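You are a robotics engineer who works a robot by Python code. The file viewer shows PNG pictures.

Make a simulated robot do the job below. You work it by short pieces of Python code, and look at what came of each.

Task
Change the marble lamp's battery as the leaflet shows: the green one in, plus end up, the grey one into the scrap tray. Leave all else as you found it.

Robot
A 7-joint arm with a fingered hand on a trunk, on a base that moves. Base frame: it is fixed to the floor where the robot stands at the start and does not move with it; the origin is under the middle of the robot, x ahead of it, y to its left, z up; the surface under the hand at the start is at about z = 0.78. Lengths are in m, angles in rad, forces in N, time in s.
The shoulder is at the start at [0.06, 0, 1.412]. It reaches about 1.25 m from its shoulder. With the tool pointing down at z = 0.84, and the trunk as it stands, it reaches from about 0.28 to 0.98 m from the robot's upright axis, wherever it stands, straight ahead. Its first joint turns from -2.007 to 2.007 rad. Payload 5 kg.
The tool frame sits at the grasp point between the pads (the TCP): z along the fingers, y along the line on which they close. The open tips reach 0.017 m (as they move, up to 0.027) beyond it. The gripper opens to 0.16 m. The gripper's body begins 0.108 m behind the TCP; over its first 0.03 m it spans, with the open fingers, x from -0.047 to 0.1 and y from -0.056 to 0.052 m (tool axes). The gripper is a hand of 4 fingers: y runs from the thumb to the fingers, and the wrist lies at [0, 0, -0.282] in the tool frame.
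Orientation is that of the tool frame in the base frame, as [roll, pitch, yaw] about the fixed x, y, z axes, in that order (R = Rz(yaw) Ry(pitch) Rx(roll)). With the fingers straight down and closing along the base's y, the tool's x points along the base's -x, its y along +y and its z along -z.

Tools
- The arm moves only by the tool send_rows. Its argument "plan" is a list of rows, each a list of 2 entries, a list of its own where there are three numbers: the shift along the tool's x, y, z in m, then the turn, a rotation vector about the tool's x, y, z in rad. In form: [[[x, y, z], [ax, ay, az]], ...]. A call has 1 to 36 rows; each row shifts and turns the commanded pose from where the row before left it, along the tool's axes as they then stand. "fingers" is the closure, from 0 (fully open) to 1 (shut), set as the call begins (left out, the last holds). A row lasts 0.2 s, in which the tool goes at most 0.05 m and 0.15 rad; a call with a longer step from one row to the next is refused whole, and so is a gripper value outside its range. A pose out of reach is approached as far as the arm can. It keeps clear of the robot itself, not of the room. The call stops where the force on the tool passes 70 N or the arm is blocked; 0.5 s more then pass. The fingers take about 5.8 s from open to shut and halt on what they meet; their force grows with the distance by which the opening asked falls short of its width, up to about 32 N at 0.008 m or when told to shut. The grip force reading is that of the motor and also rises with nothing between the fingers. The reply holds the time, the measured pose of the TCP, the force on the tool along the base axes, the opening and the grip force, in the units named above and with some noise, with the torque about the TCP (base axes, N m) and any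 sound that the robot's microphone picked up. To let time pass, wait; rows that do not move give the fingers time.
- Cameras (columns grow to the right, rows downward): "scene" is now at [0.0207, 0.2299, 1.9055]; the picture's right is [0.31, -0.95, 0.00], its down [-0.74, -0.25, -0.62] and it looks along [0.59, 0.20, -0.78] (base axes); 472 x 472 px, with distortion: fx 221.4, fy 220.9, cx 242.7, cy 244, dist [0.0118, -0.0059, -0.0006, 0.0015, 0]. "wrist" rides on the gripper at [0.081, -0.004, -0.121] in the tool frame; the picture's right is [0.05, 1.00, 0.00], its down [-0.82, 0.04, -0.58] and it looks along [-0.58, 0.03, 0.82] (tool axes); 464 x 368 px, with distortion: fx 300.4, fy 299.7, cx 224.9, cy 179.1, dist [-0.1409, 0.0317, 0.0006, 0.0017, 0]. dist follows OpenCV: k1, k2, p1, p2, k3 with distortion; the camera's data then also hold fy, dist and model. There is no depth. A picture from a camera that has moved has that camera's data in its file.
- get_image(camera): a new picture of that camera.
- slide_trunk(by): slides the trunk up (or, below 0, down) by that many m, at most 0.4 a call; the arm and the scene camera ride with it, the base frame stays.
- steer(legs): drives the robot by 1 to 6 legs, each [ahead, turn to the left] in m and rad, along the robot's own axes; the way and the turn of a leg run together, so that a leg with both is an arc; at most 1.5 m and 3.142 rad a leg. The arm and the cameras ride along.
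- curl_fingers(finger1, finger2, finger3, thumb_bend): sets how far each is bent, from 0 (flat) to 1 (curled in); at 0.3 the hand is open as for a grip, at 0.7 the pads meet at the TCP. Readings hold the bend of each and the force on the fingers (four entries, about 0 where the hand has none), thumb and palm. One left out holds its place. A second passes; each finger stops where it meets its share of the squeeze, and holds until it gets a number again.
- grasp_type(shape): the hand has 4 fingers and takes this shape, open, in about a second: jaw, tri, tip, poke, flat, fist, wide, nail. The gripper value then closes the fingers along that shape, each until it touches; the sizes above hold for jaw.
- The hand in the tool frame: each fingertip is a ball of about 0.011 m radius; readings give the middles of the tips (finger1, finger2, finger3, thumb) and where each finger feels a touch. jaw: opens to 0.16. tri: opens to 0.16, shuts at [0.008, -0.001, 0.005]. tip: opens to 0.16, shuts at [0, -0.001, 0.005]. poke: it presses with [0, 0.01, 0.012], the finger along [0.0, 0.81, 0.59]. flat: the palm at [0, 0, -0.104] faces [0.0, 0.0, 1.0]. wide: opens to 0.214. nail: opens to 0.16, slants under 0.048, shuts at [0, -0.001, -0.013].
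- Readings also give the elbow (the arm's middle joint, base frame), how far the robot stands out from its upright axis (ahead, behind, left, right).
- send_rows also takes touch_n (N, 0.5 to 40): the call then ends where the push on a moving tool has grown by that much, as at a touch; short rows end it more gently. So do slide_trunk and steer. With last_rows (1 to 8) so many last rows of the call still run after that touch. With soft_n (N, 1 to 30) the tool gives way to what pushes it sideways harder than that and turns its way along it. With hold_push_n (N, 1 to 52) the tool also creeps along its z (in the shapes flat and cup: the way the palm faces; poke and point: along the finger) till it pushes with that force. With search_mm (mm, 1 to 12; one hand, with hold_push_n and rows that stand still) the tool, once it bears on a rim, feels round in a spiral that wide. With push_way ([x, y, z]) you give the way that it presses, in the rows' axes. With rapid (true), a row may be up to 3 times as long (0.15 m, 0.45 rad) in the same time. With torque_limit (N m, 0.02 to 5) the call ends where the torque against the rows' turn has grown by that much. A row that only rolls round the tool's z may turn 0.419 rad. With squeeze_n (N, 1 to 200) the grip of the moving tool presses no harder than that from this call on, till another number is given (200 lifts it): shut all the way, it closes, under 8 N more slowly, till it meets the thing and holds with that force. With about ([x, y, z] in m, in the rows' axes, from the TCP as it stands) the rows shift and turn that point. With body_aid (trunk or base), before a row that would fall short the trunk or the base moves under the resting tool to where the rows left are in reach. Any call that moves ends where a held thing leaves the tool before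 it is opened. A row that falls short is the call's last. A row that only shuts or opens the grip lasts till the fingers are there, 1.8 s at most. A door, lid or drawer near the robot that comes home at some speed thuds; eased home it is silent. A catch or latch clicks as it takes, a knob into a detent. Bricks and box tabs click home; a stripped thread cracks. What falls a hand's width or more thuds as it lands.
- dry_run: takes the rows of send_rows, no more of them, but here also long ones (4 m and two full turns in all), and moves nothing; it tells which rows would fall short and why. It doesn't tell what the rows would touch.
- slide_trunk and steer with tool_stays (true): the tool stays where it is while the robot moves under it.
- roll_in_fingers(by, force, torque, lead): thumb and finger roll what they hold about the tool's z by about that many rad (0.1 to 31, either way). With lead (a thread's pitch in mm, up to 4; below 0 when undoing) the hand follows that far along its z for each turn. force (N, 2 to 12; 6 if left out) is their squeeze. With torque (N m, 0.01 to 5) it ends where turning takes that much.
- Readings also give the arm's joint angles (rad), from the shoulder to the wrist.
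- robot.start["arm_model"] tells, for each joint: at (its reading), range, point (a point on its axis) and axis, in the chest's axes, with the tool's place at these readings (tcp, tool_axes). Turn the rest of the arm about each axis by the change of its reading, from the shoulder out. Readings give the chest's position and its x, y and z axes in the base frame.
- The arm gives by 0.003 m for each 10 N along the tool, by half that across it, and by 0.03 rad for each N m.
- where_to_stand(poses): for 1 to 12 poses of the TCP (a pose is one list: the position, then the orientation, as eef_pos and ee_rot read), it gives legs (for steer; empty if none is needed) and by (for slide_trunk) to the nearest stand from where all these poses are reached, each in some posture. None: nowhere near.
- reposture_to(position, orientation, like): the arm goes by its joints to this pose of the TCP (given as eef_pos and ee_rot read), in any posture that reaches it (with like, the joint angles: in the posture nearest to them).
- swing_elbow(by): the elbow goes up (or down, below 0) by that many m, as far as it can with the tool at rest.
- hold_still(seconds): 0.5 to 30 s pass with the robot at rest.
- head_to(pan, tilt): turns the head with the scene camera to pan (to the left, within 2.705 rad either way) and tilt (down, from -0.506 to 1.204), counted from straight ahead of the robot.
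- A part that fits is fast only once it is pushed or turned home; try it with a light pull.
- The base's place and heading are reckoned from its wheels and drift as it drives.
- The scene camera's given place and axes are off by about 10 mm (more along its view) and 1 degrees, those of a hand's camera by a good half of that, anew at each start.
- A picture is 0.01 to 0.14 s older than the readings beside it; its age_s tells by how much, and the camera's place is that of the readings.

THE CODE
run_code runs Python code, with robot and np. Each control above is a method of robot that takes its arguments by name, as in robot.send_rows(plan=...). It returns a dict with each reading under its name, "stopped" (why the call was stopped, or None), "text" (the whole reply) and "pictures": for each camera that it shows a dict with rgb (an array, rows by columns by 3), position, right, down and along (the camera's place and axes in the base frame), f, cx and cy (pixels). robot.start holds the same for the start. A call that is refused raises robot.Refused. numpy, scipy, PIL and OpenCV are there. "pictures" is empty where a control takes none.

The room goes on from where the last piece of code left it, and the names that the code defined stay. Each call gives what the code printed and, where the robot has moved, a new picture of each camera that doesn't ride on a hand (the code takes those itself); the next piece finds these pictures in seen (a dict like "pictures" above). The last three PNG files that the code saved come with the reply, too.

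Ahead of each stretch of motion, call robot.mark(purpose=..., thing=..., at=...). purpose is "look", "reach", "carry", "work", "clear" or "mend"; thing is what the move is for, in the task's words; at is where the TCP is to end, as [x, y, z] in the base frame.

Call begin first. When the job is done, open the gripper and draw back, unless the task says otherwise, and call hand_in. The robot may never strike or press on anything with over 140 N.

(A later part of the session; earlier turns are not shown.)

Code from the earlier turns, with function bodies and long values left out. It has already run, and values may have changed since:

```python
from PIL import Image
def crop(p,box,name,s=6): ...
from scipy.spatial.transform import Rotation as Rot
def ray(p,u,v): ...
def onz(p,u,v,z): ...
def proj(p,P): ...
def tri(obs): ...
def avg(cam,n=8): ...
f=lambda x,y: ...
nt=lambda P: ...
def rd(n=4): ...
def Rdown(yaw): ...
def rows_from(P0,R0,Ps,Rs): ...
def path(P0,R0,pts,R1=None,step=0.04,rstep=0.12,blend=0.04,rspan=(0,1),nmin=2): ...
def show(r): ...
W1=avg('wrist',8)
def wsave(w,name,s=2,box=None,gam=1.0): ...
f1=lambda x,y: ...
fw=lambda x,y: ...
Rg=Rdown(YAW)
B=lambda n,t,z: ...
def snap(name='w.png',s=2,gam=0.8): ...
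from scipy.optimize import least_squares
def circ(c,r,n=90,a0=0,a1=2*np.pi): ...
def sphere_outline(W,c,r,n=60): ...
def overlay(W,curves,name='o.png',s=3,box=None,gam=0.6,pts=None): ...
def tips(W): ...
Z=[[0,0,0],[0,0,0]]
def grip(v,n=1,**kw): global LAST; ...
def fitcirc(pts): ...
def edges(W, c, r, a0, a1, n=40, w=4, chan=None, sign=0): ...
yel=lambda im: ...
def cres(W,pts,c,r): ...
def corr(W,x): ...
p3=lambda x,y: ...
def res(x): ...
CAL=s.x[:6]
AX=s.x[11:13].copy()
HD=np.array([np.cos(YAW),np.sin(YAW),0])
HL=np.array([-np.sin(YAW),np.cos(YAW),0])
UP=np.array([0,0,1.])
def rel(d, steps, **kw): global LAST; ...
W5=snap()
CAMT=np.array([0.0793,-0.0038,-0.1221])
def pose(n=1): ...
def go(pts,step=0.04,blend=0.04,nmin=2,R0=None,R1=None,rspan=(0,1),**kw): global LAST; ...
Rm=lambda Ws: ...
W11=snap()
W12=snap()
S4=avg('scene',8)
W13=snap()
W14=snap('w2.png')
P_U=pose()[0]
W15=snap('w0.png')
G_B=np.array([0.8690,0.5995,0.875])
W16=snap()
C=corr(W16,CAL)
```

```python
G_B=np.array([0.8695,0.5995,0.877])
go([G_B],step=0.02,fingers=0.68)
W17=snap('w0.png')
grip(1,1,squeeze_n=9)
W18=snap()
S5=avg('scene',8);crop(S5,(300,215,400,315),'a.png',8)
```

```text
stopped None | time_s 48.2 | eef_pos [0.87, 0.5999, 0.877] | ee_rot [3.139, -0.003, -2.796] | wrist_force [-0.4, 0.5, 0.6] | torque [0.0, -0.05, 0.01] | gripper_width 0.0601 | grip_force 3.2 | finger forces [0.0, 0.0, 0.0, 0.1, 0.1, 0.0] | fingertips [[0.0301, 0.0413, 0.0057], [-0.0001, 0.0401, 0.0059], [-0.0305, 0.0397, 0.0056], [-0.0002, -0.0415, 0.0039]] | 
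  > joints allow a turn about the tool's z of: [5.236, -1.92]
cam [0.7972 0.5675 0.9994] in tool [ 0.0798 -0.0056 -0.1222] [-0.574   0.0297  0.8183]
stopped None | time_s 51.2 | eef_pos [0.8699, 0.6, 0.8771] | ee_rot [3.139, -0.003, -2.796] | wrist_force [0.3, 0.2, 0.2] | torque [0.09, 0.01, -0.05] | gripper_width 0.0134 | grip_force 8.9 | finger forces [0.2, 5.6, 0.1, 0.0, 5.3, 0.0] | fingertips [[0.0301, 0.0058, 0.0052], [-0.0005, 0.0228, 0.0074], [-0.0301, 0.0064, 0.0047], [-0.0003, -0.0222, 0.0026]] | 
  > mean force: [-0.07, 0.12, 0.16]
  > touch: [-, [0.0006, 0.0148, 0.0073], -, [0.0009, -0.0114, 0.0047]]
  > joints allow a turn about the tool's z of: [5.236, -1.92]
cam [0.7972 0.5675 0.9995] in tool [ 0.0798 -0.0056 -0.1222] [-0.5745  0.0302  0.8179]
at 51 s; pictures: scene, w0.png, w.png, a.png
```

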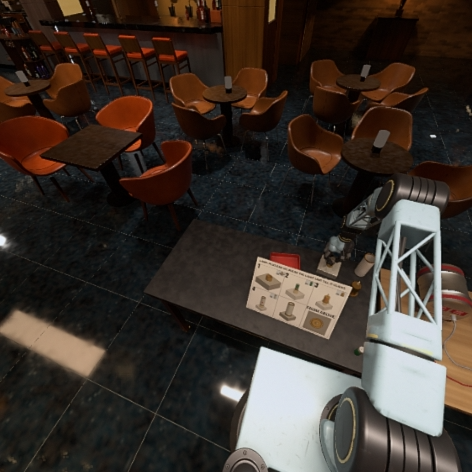

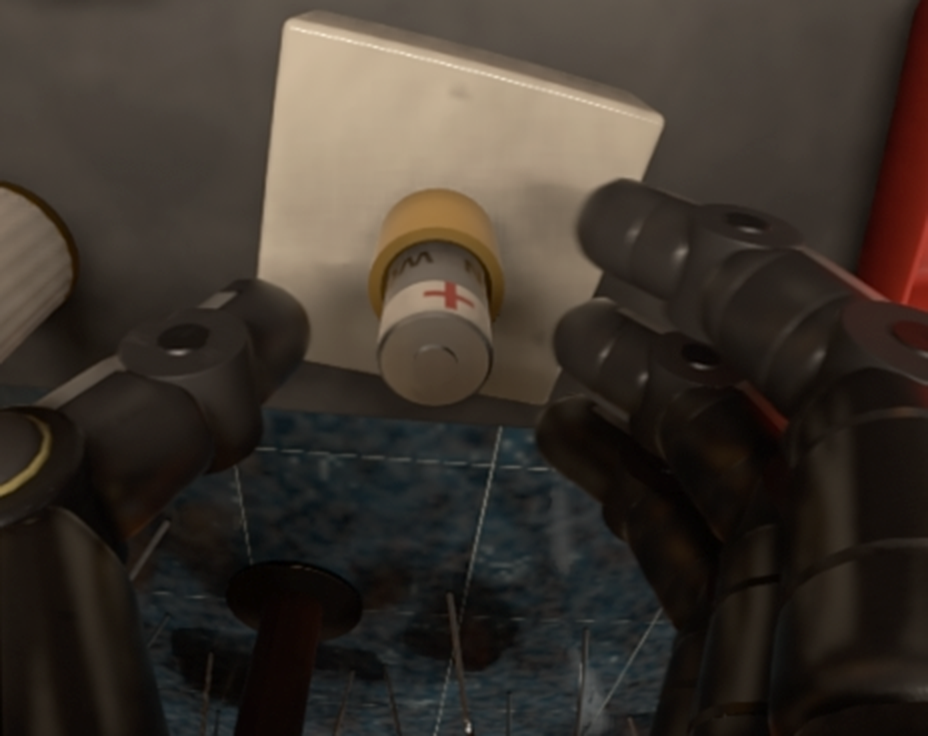

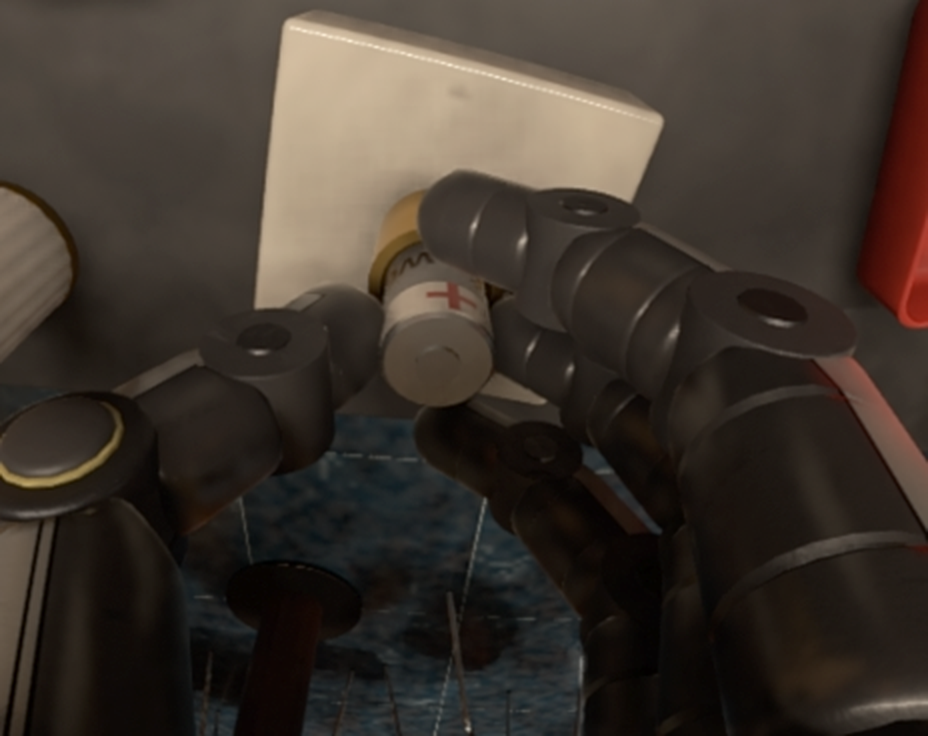

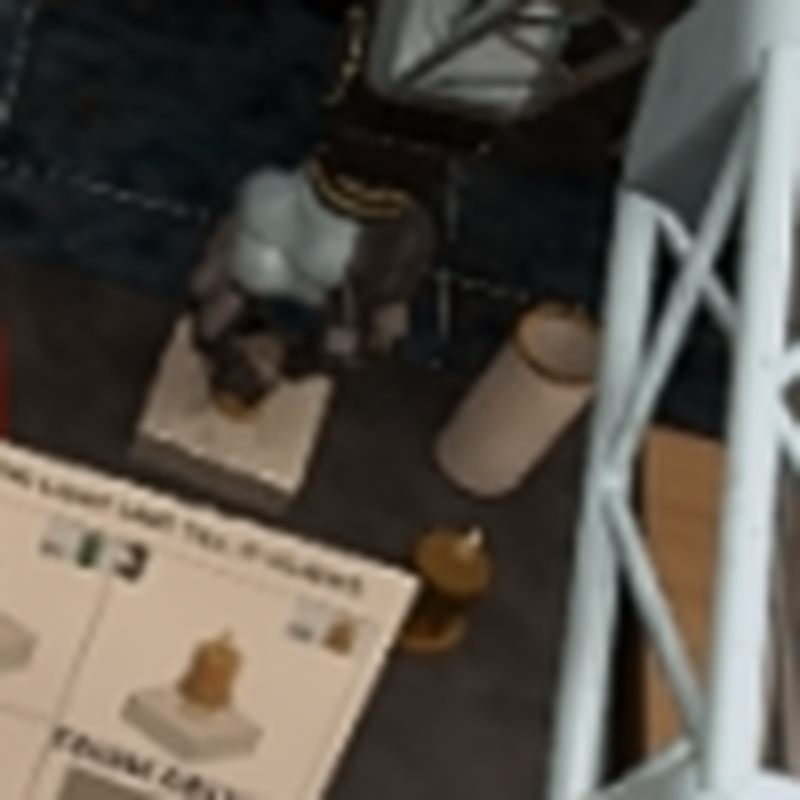

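```python
G_B=pose()[0];print(G_B)
P_T=B(0.968,0.54,0.842)
robot.mark(purpose='carry',thing="the grey battery, to the scrap tray",at=P_T.tolist())
rel(UP,[0.003,0.007,0.011,0.012,0.01,0.005])
W19=snap()
C5=corr(W5,CAL)
for uv in [(708/2,167/2),(927/2,153/2),(700/2,0)]: print(nt(onz(C5,*uv,0.815)))
print(nt(tri([(corr(W12,CAL),795/2,230/2),(corr(W18,CAL),902/2,323/2),(C5,709/2,166/2)])[0]))
```

```text
[0.87   0.5991 0.8771]
stopped None | time_s 52.9 | eef_pos [0.8693, 0.6, 0.9271] | ee_rot [3.139, -0.001, -2.796] | wrist_force [0.1, 0.4, -1.0] | torque [-0.02, 0.0, 0.0] | gripper_width 0.013 | grip_force 9.6 | finger forces [0.0, 5.6, 0.0, 0.0, 5.6, 0.0] | fingertips [[0.0301, 0.0058, 0.0052], [-0.0005, 0.0228, 0.0074], [-0.0301, 0.0064, 0.0047], [-0.0003, -0.0222, 0.0026]] | 
  > touch: [-, [0.0009, 0.0131, 0.0071], -, [0.0007, -0.0124, 0.0038]]
  > joints allow a turn about the tool's z of: [5.236, -2.094]
cam [0.797  0.5681 1.0492] in tool [ 0.079  -0.0052 -0.122 ] [-0.5745  0.0299  0.818 ]
[1.0356 0.476  0.815 ]
[1.0039 0.6351 0.815 ]
[0.9349 0.4417 0.815 ]
[1.0332 0.4751 0.8192]
at 53 s; pictures: scene, w.png
```

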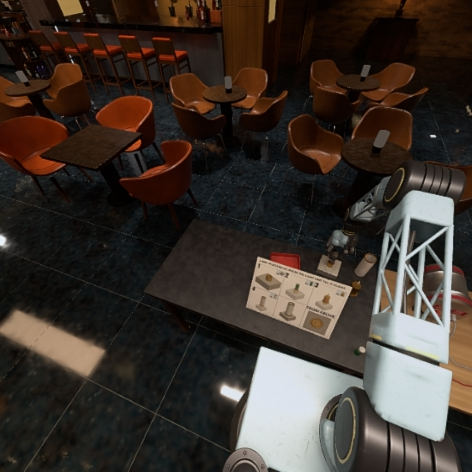

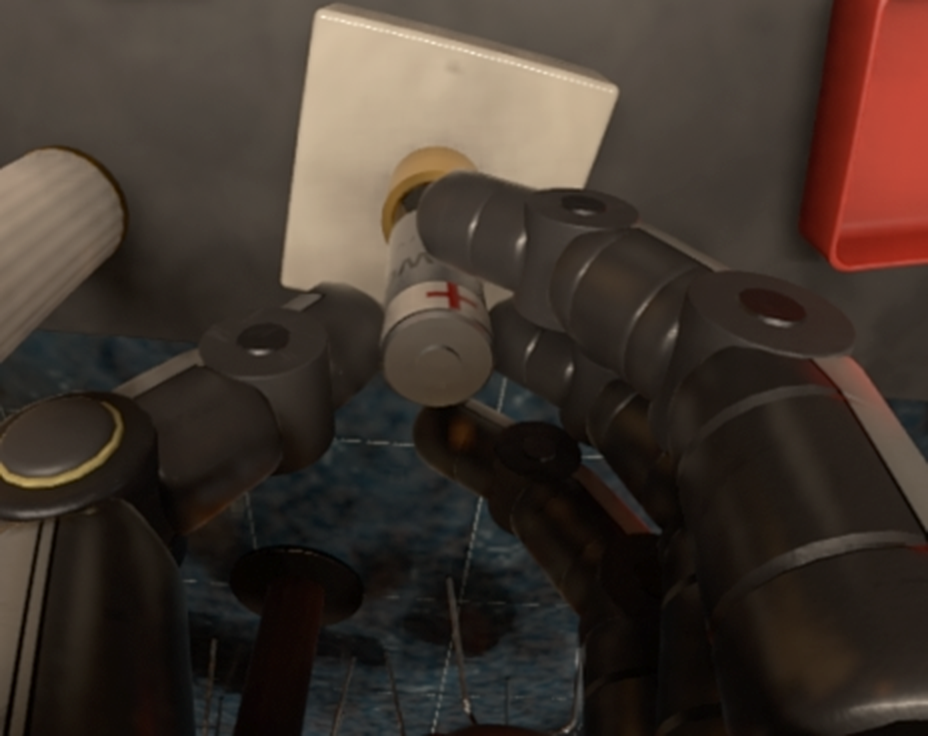

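```python
P_T=B(0.965,0.54,0.842)
P=pose()[0]
go([P+[0,0,0.015],[P_T[0],P_T[1],0.94],[P_T[0],P_T[1],0.856]],blend=[0.012,0.07],step=0.04)
W20=snap('w0.png')
r=rel(-UP,[0.003]*10,touch_n=2.0)
W21=snap()
```

```text
stopped None | time_s 55.3 | eef_pos [0.7467, 0.8136, 0.8546] | ee_rot [3.141, -0.001, -2.797] | wrist_force [0.0, -0.5, -0.4] | torque [0.0, 0.0, -0.01] | gripper_width 0.0124 | grip_force 9.0 | finger forces [0.0, 6.1, 0.0, 0.1, 6.1, 0.0] | fingertips [[0.0301, 0.0049, 0.005], [-0.0005, 0.0228, 0.0074], [-0.0301, 0.0064, 0.0047], [-0.0003, -0.0222, 0.0026]] | 
  > touch: [-, [-0.0005, 0.0136, 0.0073], -, [0.0016, -0.0127, 0.0046]]
  > joints allow a turn about the tool's z of: [5.061, -2.269]
cam [0.6731 0.7832 0.9757] in tool [ 0.0797 -0.0037 -0.121 ] [-0.5756  0.029   0.8172]
stopped stopped in row 6: the force on the tool changed by as much as was asked; the commanded pose now lies on the row's line, as far along as the tool got | time_s 57.0 | eef_pos [0.7473, 0.8141, 0.8408] | ee_rot [3.14, -0.001, -2.797] | wrist_force [-0.4, -0.5, -0.5] | torque [-0.01, -0.02, 0.02] | gripper_width 0.0114 | grip_force 9.3 | finger forces [0.1, 7.0, 0.1, 0.0, 7.0, 0.1] | fingertips [[0.0301, 0.0049, 0.005], [0.0002, 0.0208, 0.0068], [-0.0295, 0.0051, 0.0055], [-0.0009, -0.0226, 0.0045]] | 
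  > touch: [-, [-0.0004, 0.0116, 0.0067], -, [0.0014, -0.0127, 0.0044]]
  > joints allow a turn about the tool's z of: [4.887, -2.269]
  > stopped in row 6: the force on the tool changed by as much as was asked; the commanded pose now lies on the row's line, as far along as the tool got
cam [0.6756 0.7837 0.9626] in tool [ 0.0779 -0.0042 -0.1217] [-0.5756  0.0293  0.8172]
at 57 s; pictures: scene, w0.png, w.png
```

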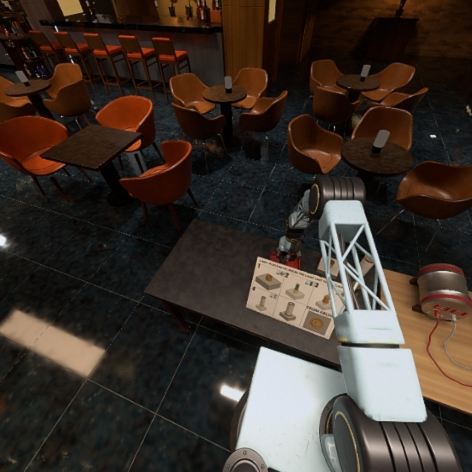

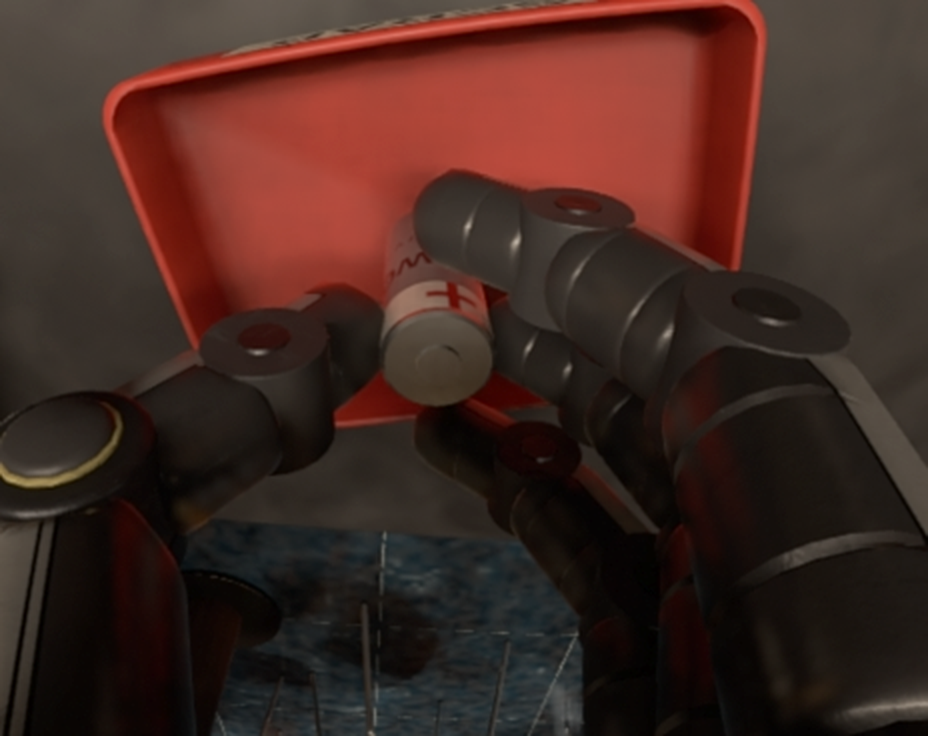

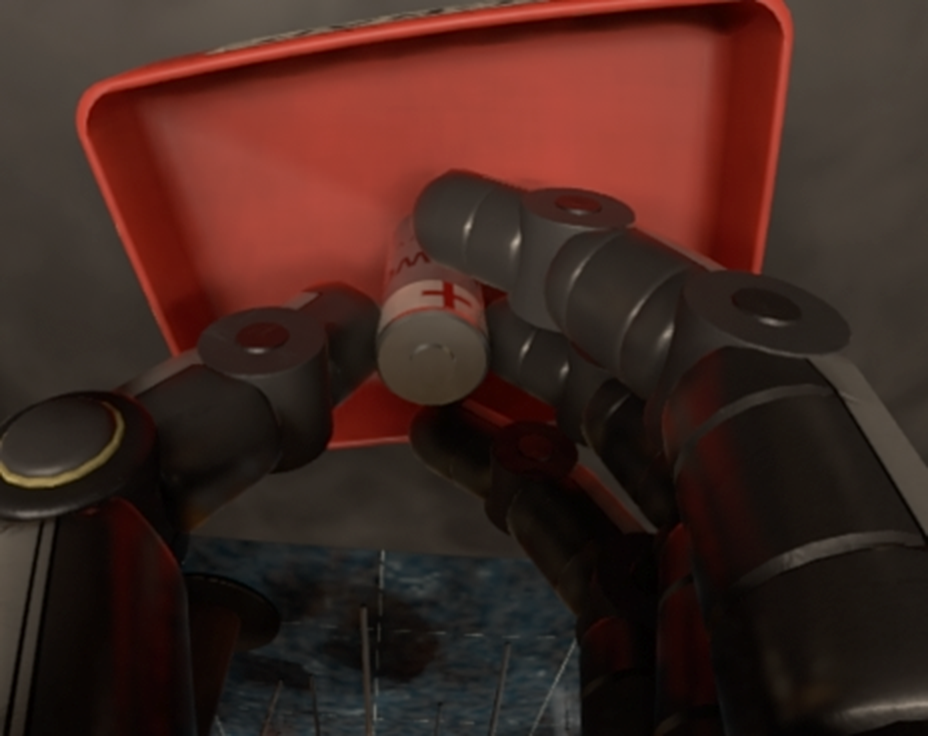

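```python
robot.mark(purpose='clear',thing="the grey battery",at=B(0.96,0.535,0.92).tolist())
grip(0.64)
W22=snap('w0.png')
print(onz(corr(W1,CAL),6.5,42,0.78))
G_G=np.array([0.540,0.298,0.838])
robot.mark(purpose='reach',thing="the green battery",at=G_G.tolist())
go([B(0.96,0.535,1.115),B(0.63,0.13,1.115),[G_G[0],G_G[1],0.905]],blend=[0.12,0.1],step=0.048)
W23=snap()
C=corr(W23,CAL)
overlay(C,[circ([*G_G[:2],0.848],0.0128),circ([*G_G[:2],0.783],0.0128)],'o.png',6,(130,0,330,200),gam=0.6)
```

```text
stopped None | time_s 58.9 | eef_pos [0.7471, 0.8143, 0.8406] | ee_rot [3.14, -0.001, -2.797] | wrist_force [-0.1, -0.3, 0.2] | torque [-0.02, -0.03, -0.04] | gripper_width 0.0589 | grip_force 0.0 | finger forces [0.0, 0.0, 0.0, 0.1, 0.1, 0.0] | fingertips [[0.0304, 0.039, 0.0059], [-0.0004, 0.0403, 0.007], [-0.0301, 0.0382, 0.006], [-0.0002, -0.0425, 0.0045]] | 
  > mean force: [-0.04, -0.05, 0.06]
  > joints allow a turn about the tool's z of: [4.887, -2.269]
cam [0.6754 0.7839 0.9623] in tool [ 0.0779 -0.0042 -0.1216] [-0.5758  0.0294  0.8171]
[0.5281 0.3136 0.78  ]
stopped None | time_s 63.8 | eef_pos [0.5404, 0.2992, 0.9052] | ee_rot [3.14, -0.001, -2.797] | wrist_force [0.0, -0.9, 0.0] | torque [0.0, 0.0, 0.05] | gripper_width 0.0573 | grip_force 0.0 | finger forces [0.0, 0.1, 0.0, 0.0, 0.0, 0.0] | fingertips [[0.0304, 0.039, 0.0059], [-0.0004, 0.0403, 0.007], [-0.0301, 0.0382, 0.006], [-0.0001, -0.0419, 0.0042]] | 
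  > joints allow a turn about the tool's z of: [6.283, -2.793]
cam [0.4658 0.2676 1.0269] in tool [ 0.081  -0.0043 -0.1216] [-0.5766  0.0299  0.8165]
at 64 s; pictures: scene, w0.png, w.png, o.png
```

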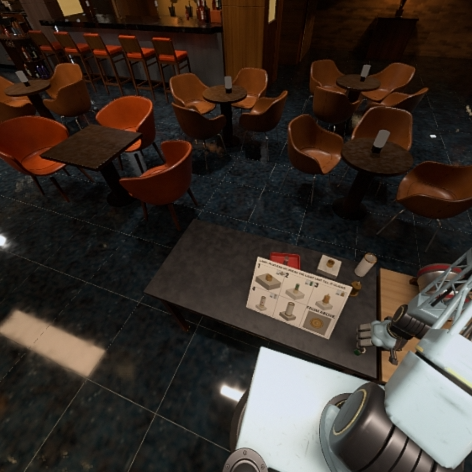

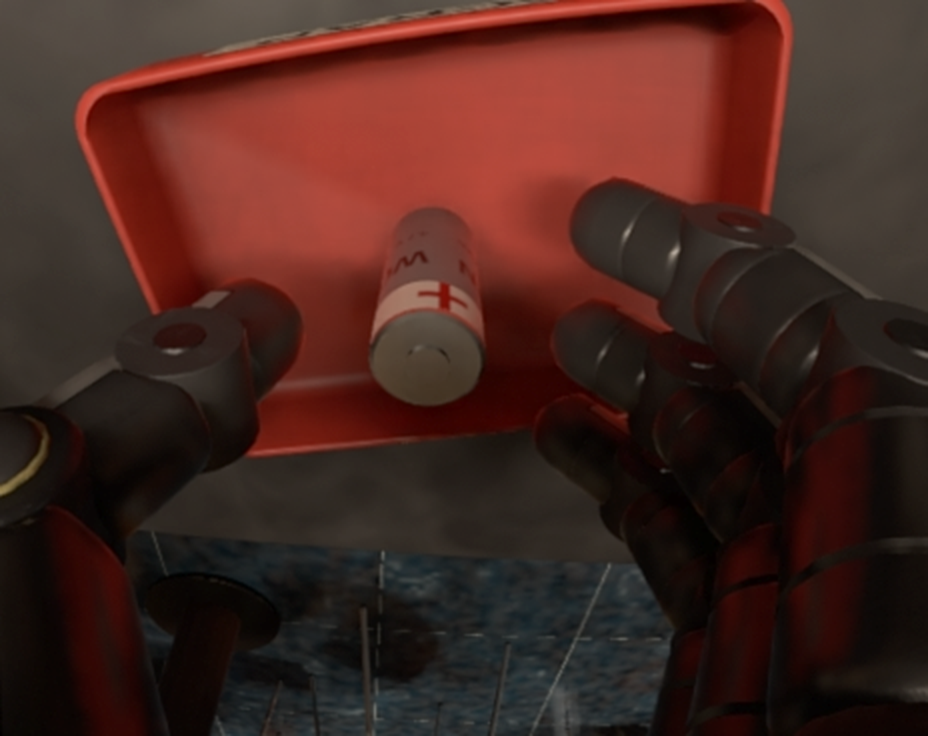

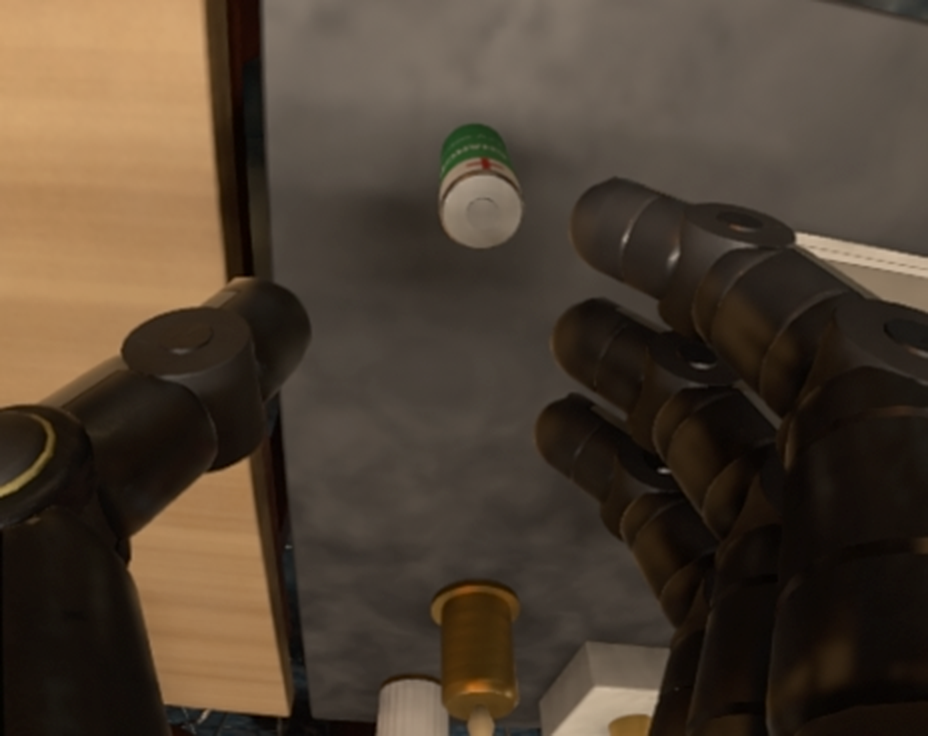

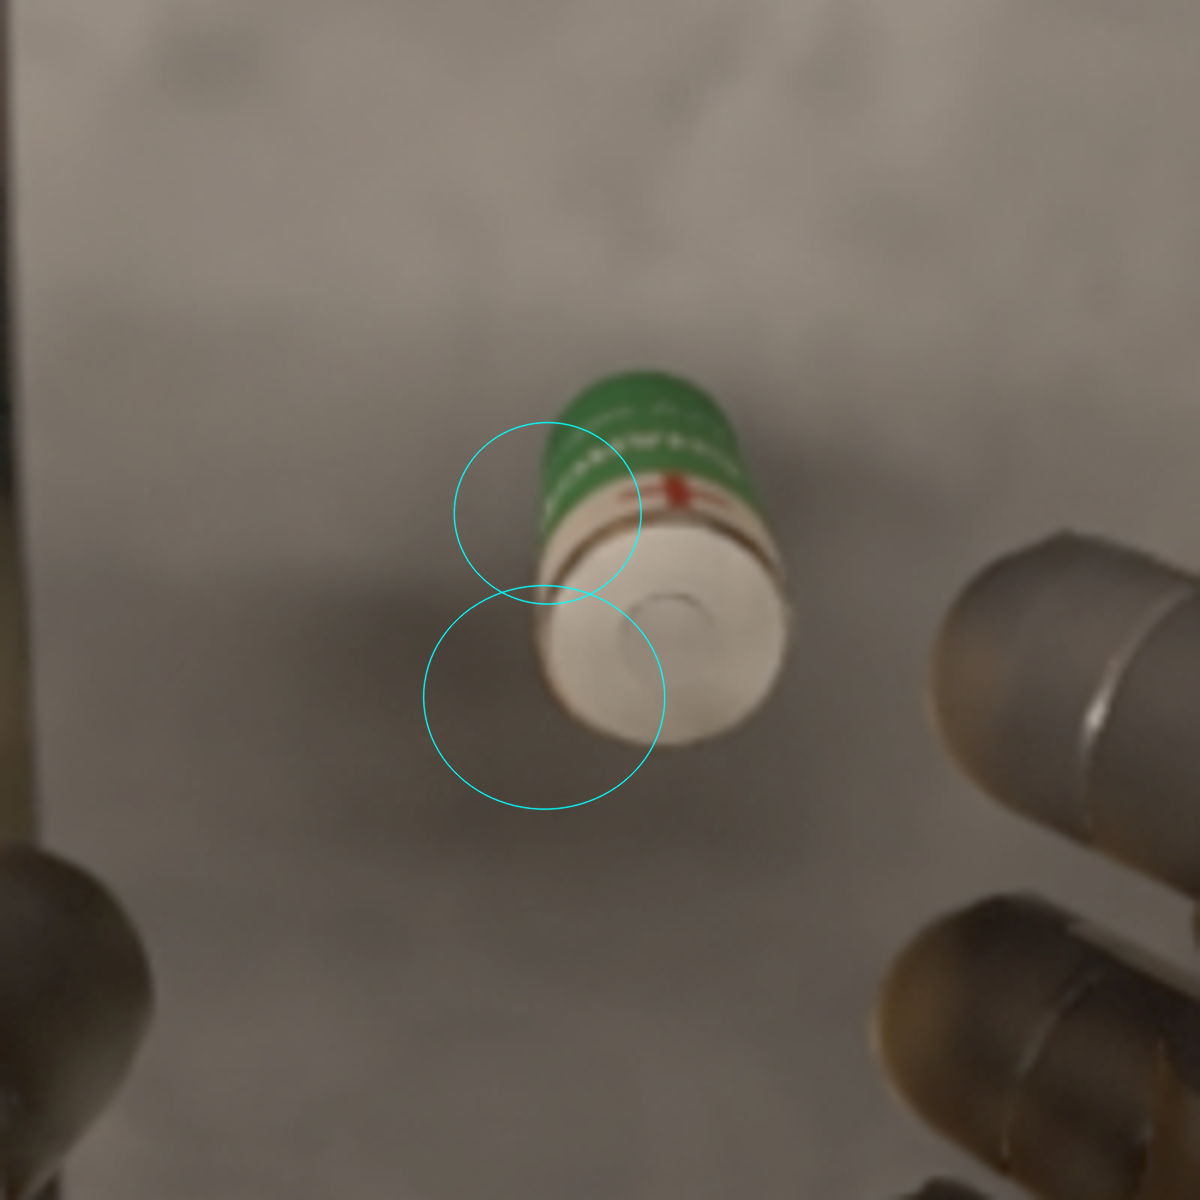

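```python
p6=lambda x,y:(130+x/6-.5,y/6-.5)
p2=lambda x,y:(x/2-.5,y/2-.5)
Xg,e=tri([(corr(W16,CAL),*p6(532,858)),(corr(W17,CAL),*p2(435,358))]);print(Xg,e)
for z in (0.888,0.891): print(onz(corr(W16,CAL),*p6(532,858),z),onz(corr(W17,CAL),*p2(435,358),z),onz(corr(W23,CAL),*p6(666,632),z-0.04))
camtcp=lambda W:W['position']-Rot.from_euler('xyz',W['r']['ee_rot']).apply(CAMT)
off=onz(corr(W17,CAL),*p2(435,358),0.890)-camtcp(W17);print('grey rel TCP',off)
tgt=onz(corr(W23,CAL),*p6(666,632),0.850)-off-camtcp(W23)+pose()[0];print(tgt)
G_G=np.array([tgt[0],tgt[1],0.8375])+0.0007*HL
robot.mark(purpose='reach',thing="the green battery",at=G_G.tolist())
go([[G_G[0],G_G[1],0.875],G_G],blend=0.015,step=0.02)
W24=snap()
```

```text
[0.8723 0.5982 0.8876] [array([-1.3, -0.1]), array([1.6, 0. ])]
[0.8719 0.5988 0.888 ] [0.8724 0.5974 0.888 ] [0.528  0.3068 0.848 ]
[0.8704 0.5983 0.891 ] [0.8704 0.5967 0.891 ] [0.527  0.3062 0.851 ]
grey rel TCP [ 0.001  -0.0011  0.0129]
[0.527  0.308  0.8373]
stopped None | time_s 65.4 | eef_pos [0.5272, 0.308, 0.8388] | ee_rot [3.139, -0.002, -2.798] | wrist_force [0.4, 0.6, 0.5] | torque [-0.02, -0.02, -0.03] | gripper_width 0.0573 | grip_force 0.1 | finger forces [0.1, 0.0, 0.0, 0.1, 0.0, 0.0] | fingertips [[0.0304, 0.039, 0.0059], [-0.0004, 0.0403, 0.007], [-0.0301, 0.0382, 0.006], [-0.0001, -0.0419, 0.0042]] | 
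  > joints allow a turn about the tool's z of: [6.283, -2.793]
cam [0.454  0.2761 0.963 ] in tool [ 0.0799 -0.0051 -0.1241] [-0.576   0.0282  0.817 ]
at 65 s; pictures: scene, w.png
```

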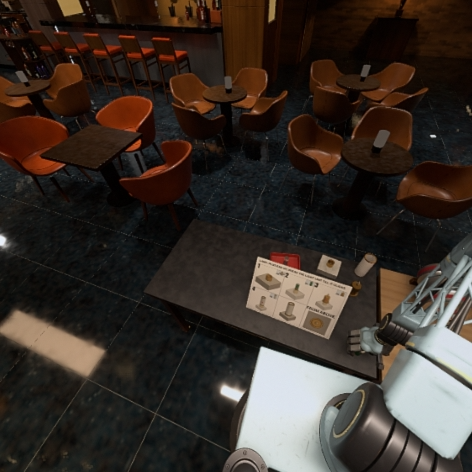

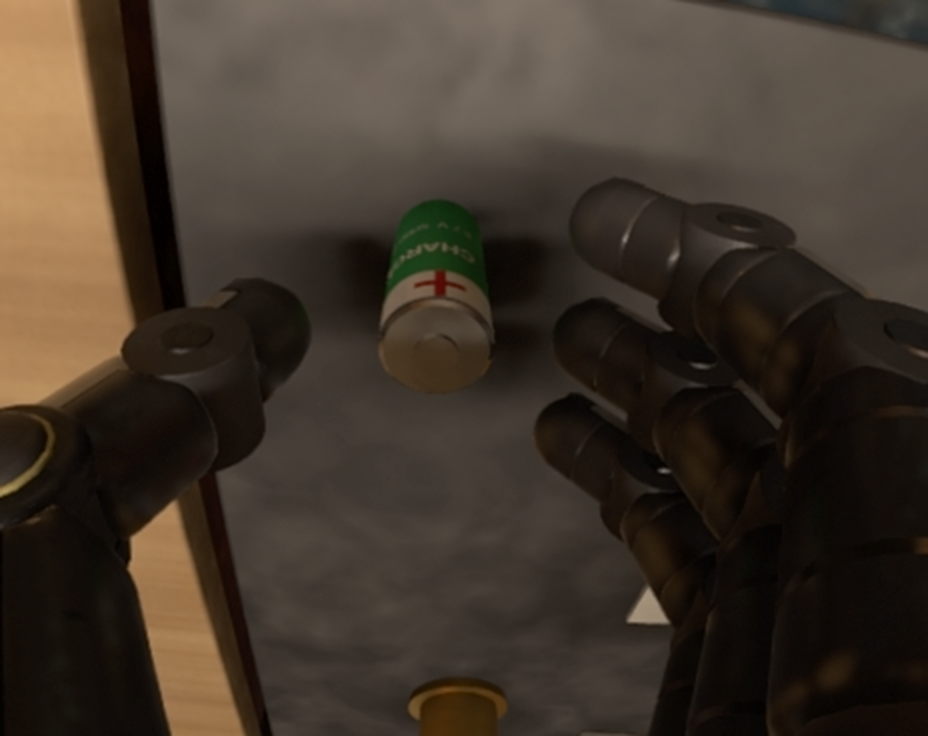

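```python
d=Rg.inv().apply(-0.0023*HD-0.002*UP+0.0005*HL)
LAST=robot.send_rows(plan=[[d.tolist(),[0,0,0]],Z],fingers=1,squeeze_n=10);show(LAST)
W25=snap()
```

```text
stopped None | time_s 66.3 | eef_pos [0.5252, 0.3089, 0.8362] | ee_rot [3.139, -0.003, -2.796] | wrist_force [-0.5, 0.4, 0.4] | torque [-0.01, 0.01, -0.02] | gripper_width 0.0381 | grip_force 0.1 | finger forces [0.1, 0.0, 0.1, 0.0, 0.0, 0.0] | fingertips [[0.03, 0.0301, 0.0061], [-0.0004, 0.0287, 0.0066], [-0.0305, 0.03, 0.0062], [0.0, -0.0324, 0.0037]] | 
  > joints allow a turn about the tool's z of: [6.283, -2.793]
cam [0.4524 0.2783 0.9587] in tool [ 0.0792 -0.0038 -0.1223] [-0.5774  0.0285  0.8159]
at 66 s; pictures: scene, w.png
```

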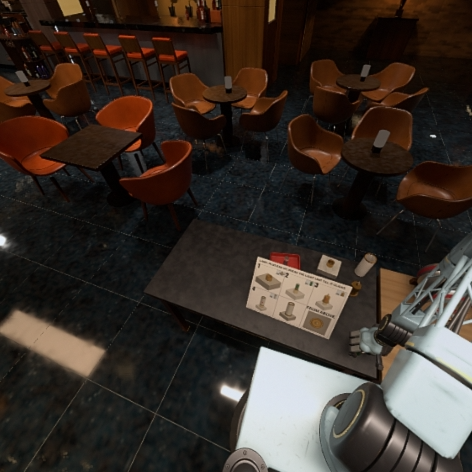

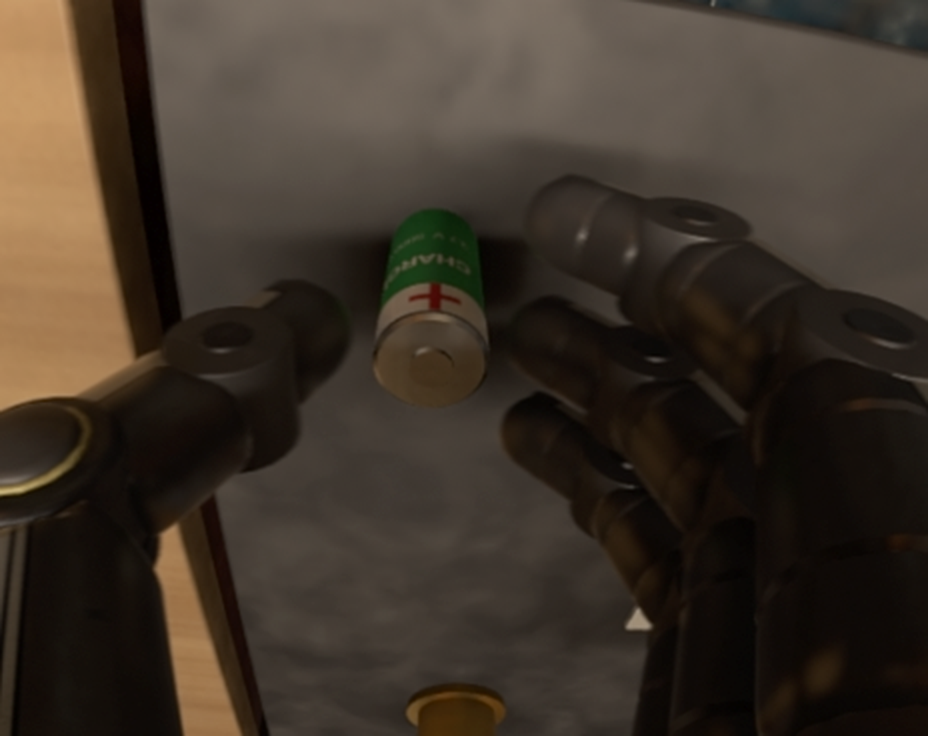

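```python
grip(1,1,squeeze_n=10)
W26=snap()
```

```text
stopped None | time_s 67.4 | eef_pos [0.5252, 0.3089, 0.8362] | ee_rot [3.139, -0.003, -2.796] | wrist_force [0.6, -1.0, 0.6] | torque [0.03, 0.0, -0.01] | gripper_width 0.0179 | grip_force 0.1 | finger forces [0.1, 0.5, 0.0, 0.1, 0.5, 0.0] | fingertips [[0.03, 0.0136, 0.0075], [0.0004, 0.0214, 0.0071], [-0.0299, 0.0143, 0.006], [-0.0006, -0.0248, 0.0037]] | 
  > mean force: [0.15, 0.14, -0.18]
  > touch: [-, [0.0017, 0.0131, 0.0069], -, [-0.0005, -0.013, 0.0036]]
  > joints allow a turn about the tool's z of: [6.283, -2.793]
cam [0.4524 0.2783 0.9586] in tool [ 0.0792 -0.0038 -0.1222] [-0.5775  0.0284  0.8158]
at 67 s; pictures: scene, w.png
```

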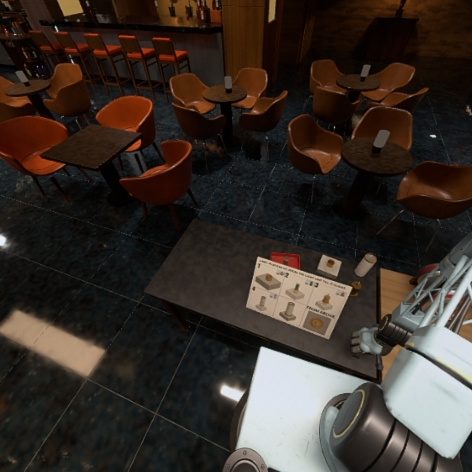

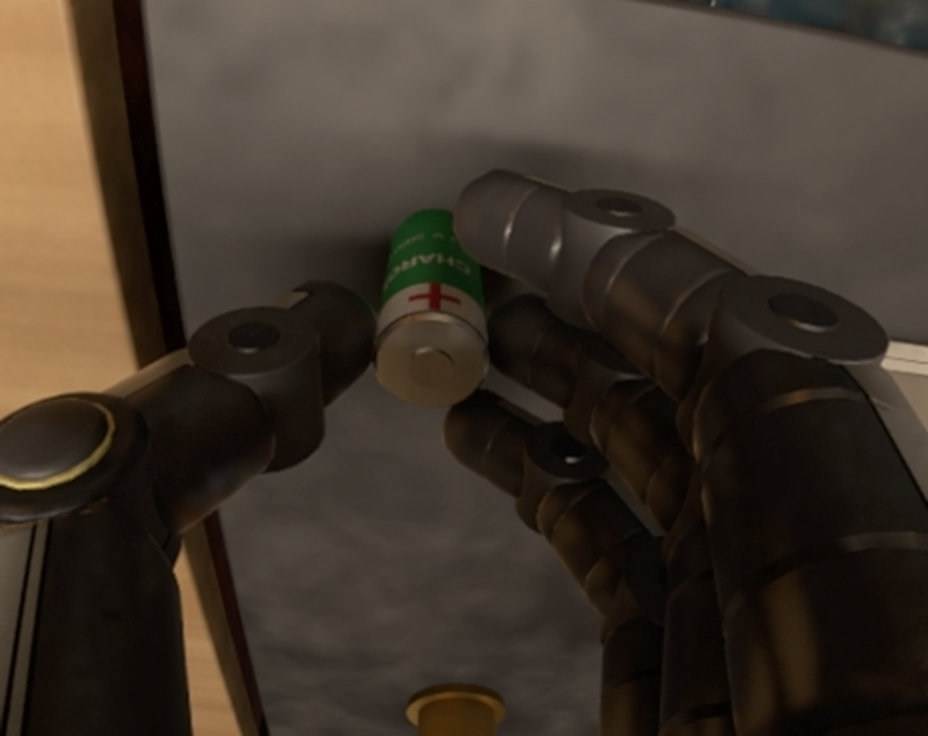

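```python
LAST=robot.hold_still(seconds=1.0);show(LAST)
W27=snap('w0.png')
if LAST['finger forces'][1]>3:
    robot.mark(purpose='carry',thing="the green battery, into the lamp's holder",at=[0.8697,0.600,0.877])
    P=pose()[0]
    go([P+[0,0,0.07],B(0.88,0.13,1.01),[0.8695,0.6005,1.0],[0.8695,0.6005,0.921]],blend=[0.05,0.06,0.05],step=0.042,R0=Rm([W23,W24,W25]))
    W28=snap()
```

```text
stopped None | time_s 68.4 | eef_pos [0.5252, 0.309, 0.8363] | ee_rot [3.139, -0.003, -2.796] | wrist_force [0.8, -0.6, -0.2] | torque [0.05, -0.01, 0.01] | gripper_width 0.0138 | grip_force 9.7 | finger forces [0.0, 5.5, 0.1, 0.0, 5.4, 0.1] | fingertips [[0.0302, 0.0056, 0.0049], [-0.0002, 0.0228, 0.0069], [-0.0304, 0.0062, 0.0039], [0.0006, -0.0211, 0.003]] | 
  > mean force: [-0.06, -0.03, -0.24]
  > touch: [-, [0.0012, 0.0147, 0.0061], -, [-0.0004, -0.0116, 0.004]]
cam [0.4524 0.2783 0.9588] in tool [ 0.0793 -0.0039 -0.1223] [-0.5775  0.0288  0.8158]
stopped None | time_s 72.3 | eef_pos [0.8682, 0.602, 0.922] | ee_rot [-3.138, 0.007, -2.797] | wrist_force [-0.4, 0.0, -0.8] | torque [-0.02, 0.01, -0.02] | gripper_width 0.0135 | grip_force 10.3 | finger forces [0.0, 6.3, 0.0, 0.1, 6.5, 0.0] | fingertips [[0.0302, 0.0036, 0.0046], [-0.0002, 0.0228, 0.0069], [-0.0299, 0.0046, 0.0033], [0.0006, -0.0211, 0.003]] | 
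  > touch: [-, [0.001, 0.0152, 0.006], -, [-0.0002, -0.0109, 0.0042]]
  > joints allow a turn about the tool's z of: [5.236, -2.094]
cam [0.7959 0.5703 1.0425] in tool [ 0.0779 -0.0058 -0.121 ] [-0.5756  0.0303  0.8172]
at 72 s; pictures: scene, w0.png, w.png
```

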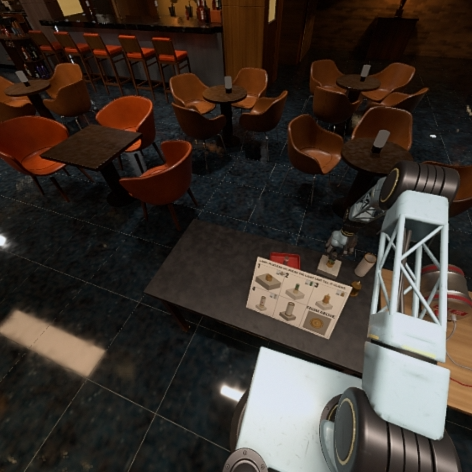

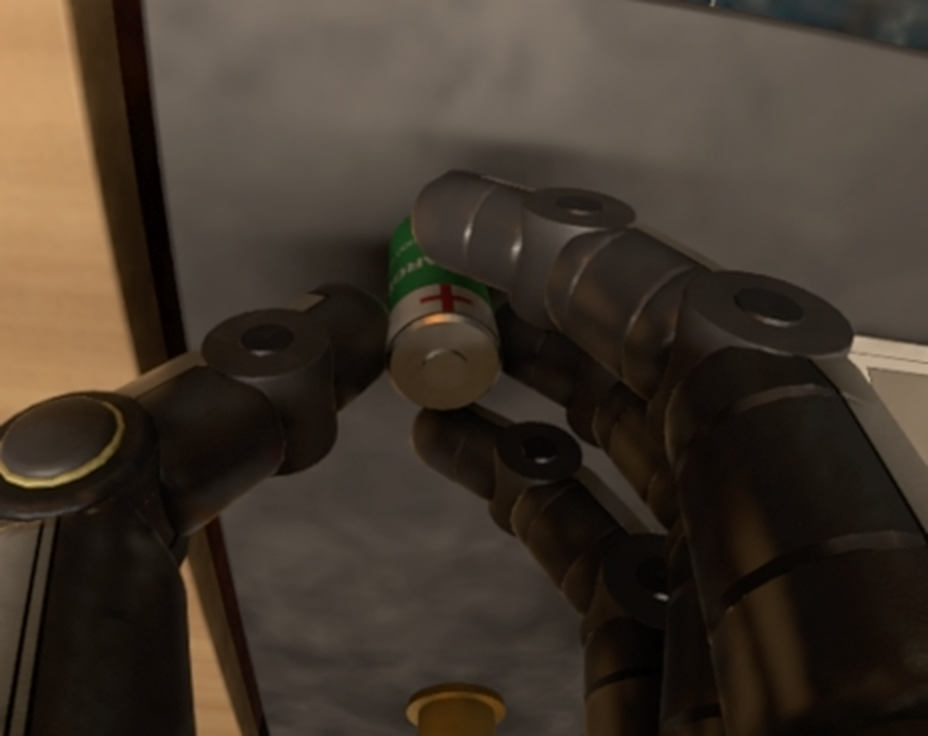

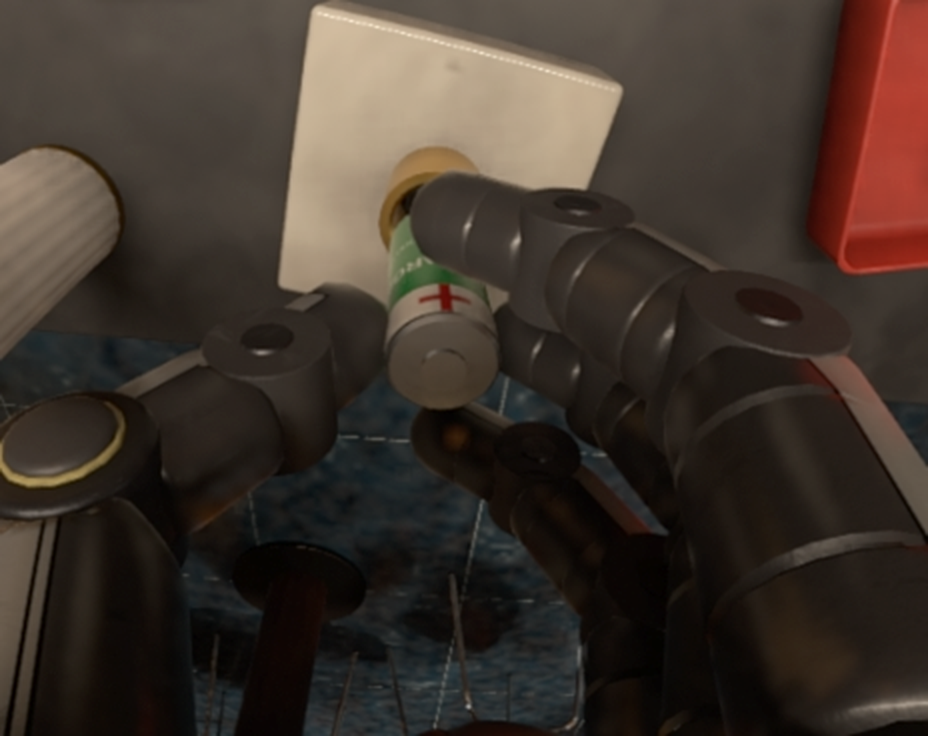

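```python
def mosaic(Ws,box,name,s=8,gam=0.6,curves=None):
    ims=[]
    for i,W in enumerate(Ws):
        overlay(W,curves[i] if curves else [],'_t.jpg',s,box,gam);ims.append(np.array(Image.open('_t.jpg')))
    Image.fromarray(np.concatenate(ims,1)).save(name)
mosaic([W25,W27,W28,W19],(180,70,260,210),'m.png',5)
# marble top edges -> camera position relative to the marble
def marble_pts(W,m,n=14):
    bx,by,bz,h,a=m
    e1=np.array([np.cos(a),np.sin(a),0]);e2=np.array([-np.sin(a),np.cos(a),0]);c=np.array([bx,by,bz])
    return [c+h*(i*e1+j*e2) for i,j in ((-1,-1),(-1,1),(1,1),(1,-1),(-1,-1))]
C17=corr(W17,CAL);C16=corr(W16,CAL);C28=corr(W28,CAL);C19=corr(W19,CAL)
out={}
for nm,C,a0,a1 in (('16',C16,1.9,4.4),('17',C17,1.9,4.4),('19',C19,2.3,4.4),('28',C28,2.3,4.4)):
    e=edges(C,[*AX,0.825],0.0178,a0,a1,chan=lambda im:im[...,2],sign=1,w=3)
    s_=least_squares(lambda x:cres(C,e,[x[0],x[1],0.825],0.018),AX,loss='soft_l1',f_scale=0.3,x_scale=.001)
    out[nm]=(s_.x,e);print(nm,s_.x,np.std(s_.fun),'rel tcp',Rg.inv().apply(np.r_[s_.x,0.825]-camtcp(C)))
overlay(C28,[circ([*out['28'][0],0.825],0.018),circ([*out['28'][0],0.855],0.018),circ([*out['28'][0],0.855],0.0138),circ([*out['28'][0],0.868],0.013)],'o.png',12,(180,65,260,150),pts=out['28'][1])
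C25=corr(W25,CAL)
e=edges(C25,[0.5265,0.307,0.785],0.013,1.9,4.4,chan=lambda im:im[...,1]-im[...,0],sign=-1,w=4)
s_=least_squares(lambda x:cres(C25,e,[x[0],x[1],0.785],x[2]),[0.5265,0.307,0.013],loss='soft_l1',f_scale=0.3,x_scale=.001)
R25=Rot.from_euler('xyz',W25['r']['ee_rot']);foot=R25.inv().apply(np.r_[s_.x[:2],0.785]-camtcp(W25));print(s_.x,'foot in tool',foot)
R28=Rot.from_euler('xyz',W28['r']['ee_rot']);F=camtcp(W28)+R28.apply(foot);print('foot now',F,'err tool',Rg.inv().apply(np.r_[out['28'][0],F[2]]-F))
overlay(C28,[circ(F,s_.x[2])],'o1.png',12,(180,65,260,150))
```

```text
16 [0.8717 0.5985] 0.1940644884889388 rel tcp [ 0.0015 -0.0028  0.0891]
17 [0.8722 0.5973] 0.14505193340049102 rel tcp [ 0.0027 -0.0026  0.0521]
19 [0.873  0.5975] 0.19273340137580847 rel tcp [ 0.0021 -0.0033  0.1021]
28 [0.8729 0.5984] 0.09731183676159165 rel tcp [ 0.0025 -0.0041  0.096 ]
[0.5277 0.3073 0.0119] foot in tool [-0.0019 -0.0025  0.0514]
foot now [0.8732 0.5988 0.8696] err tool [ 0.0005 -0.0003 -0.    ]
at 72 s; pictures: m.png, o.png, o1.png
```

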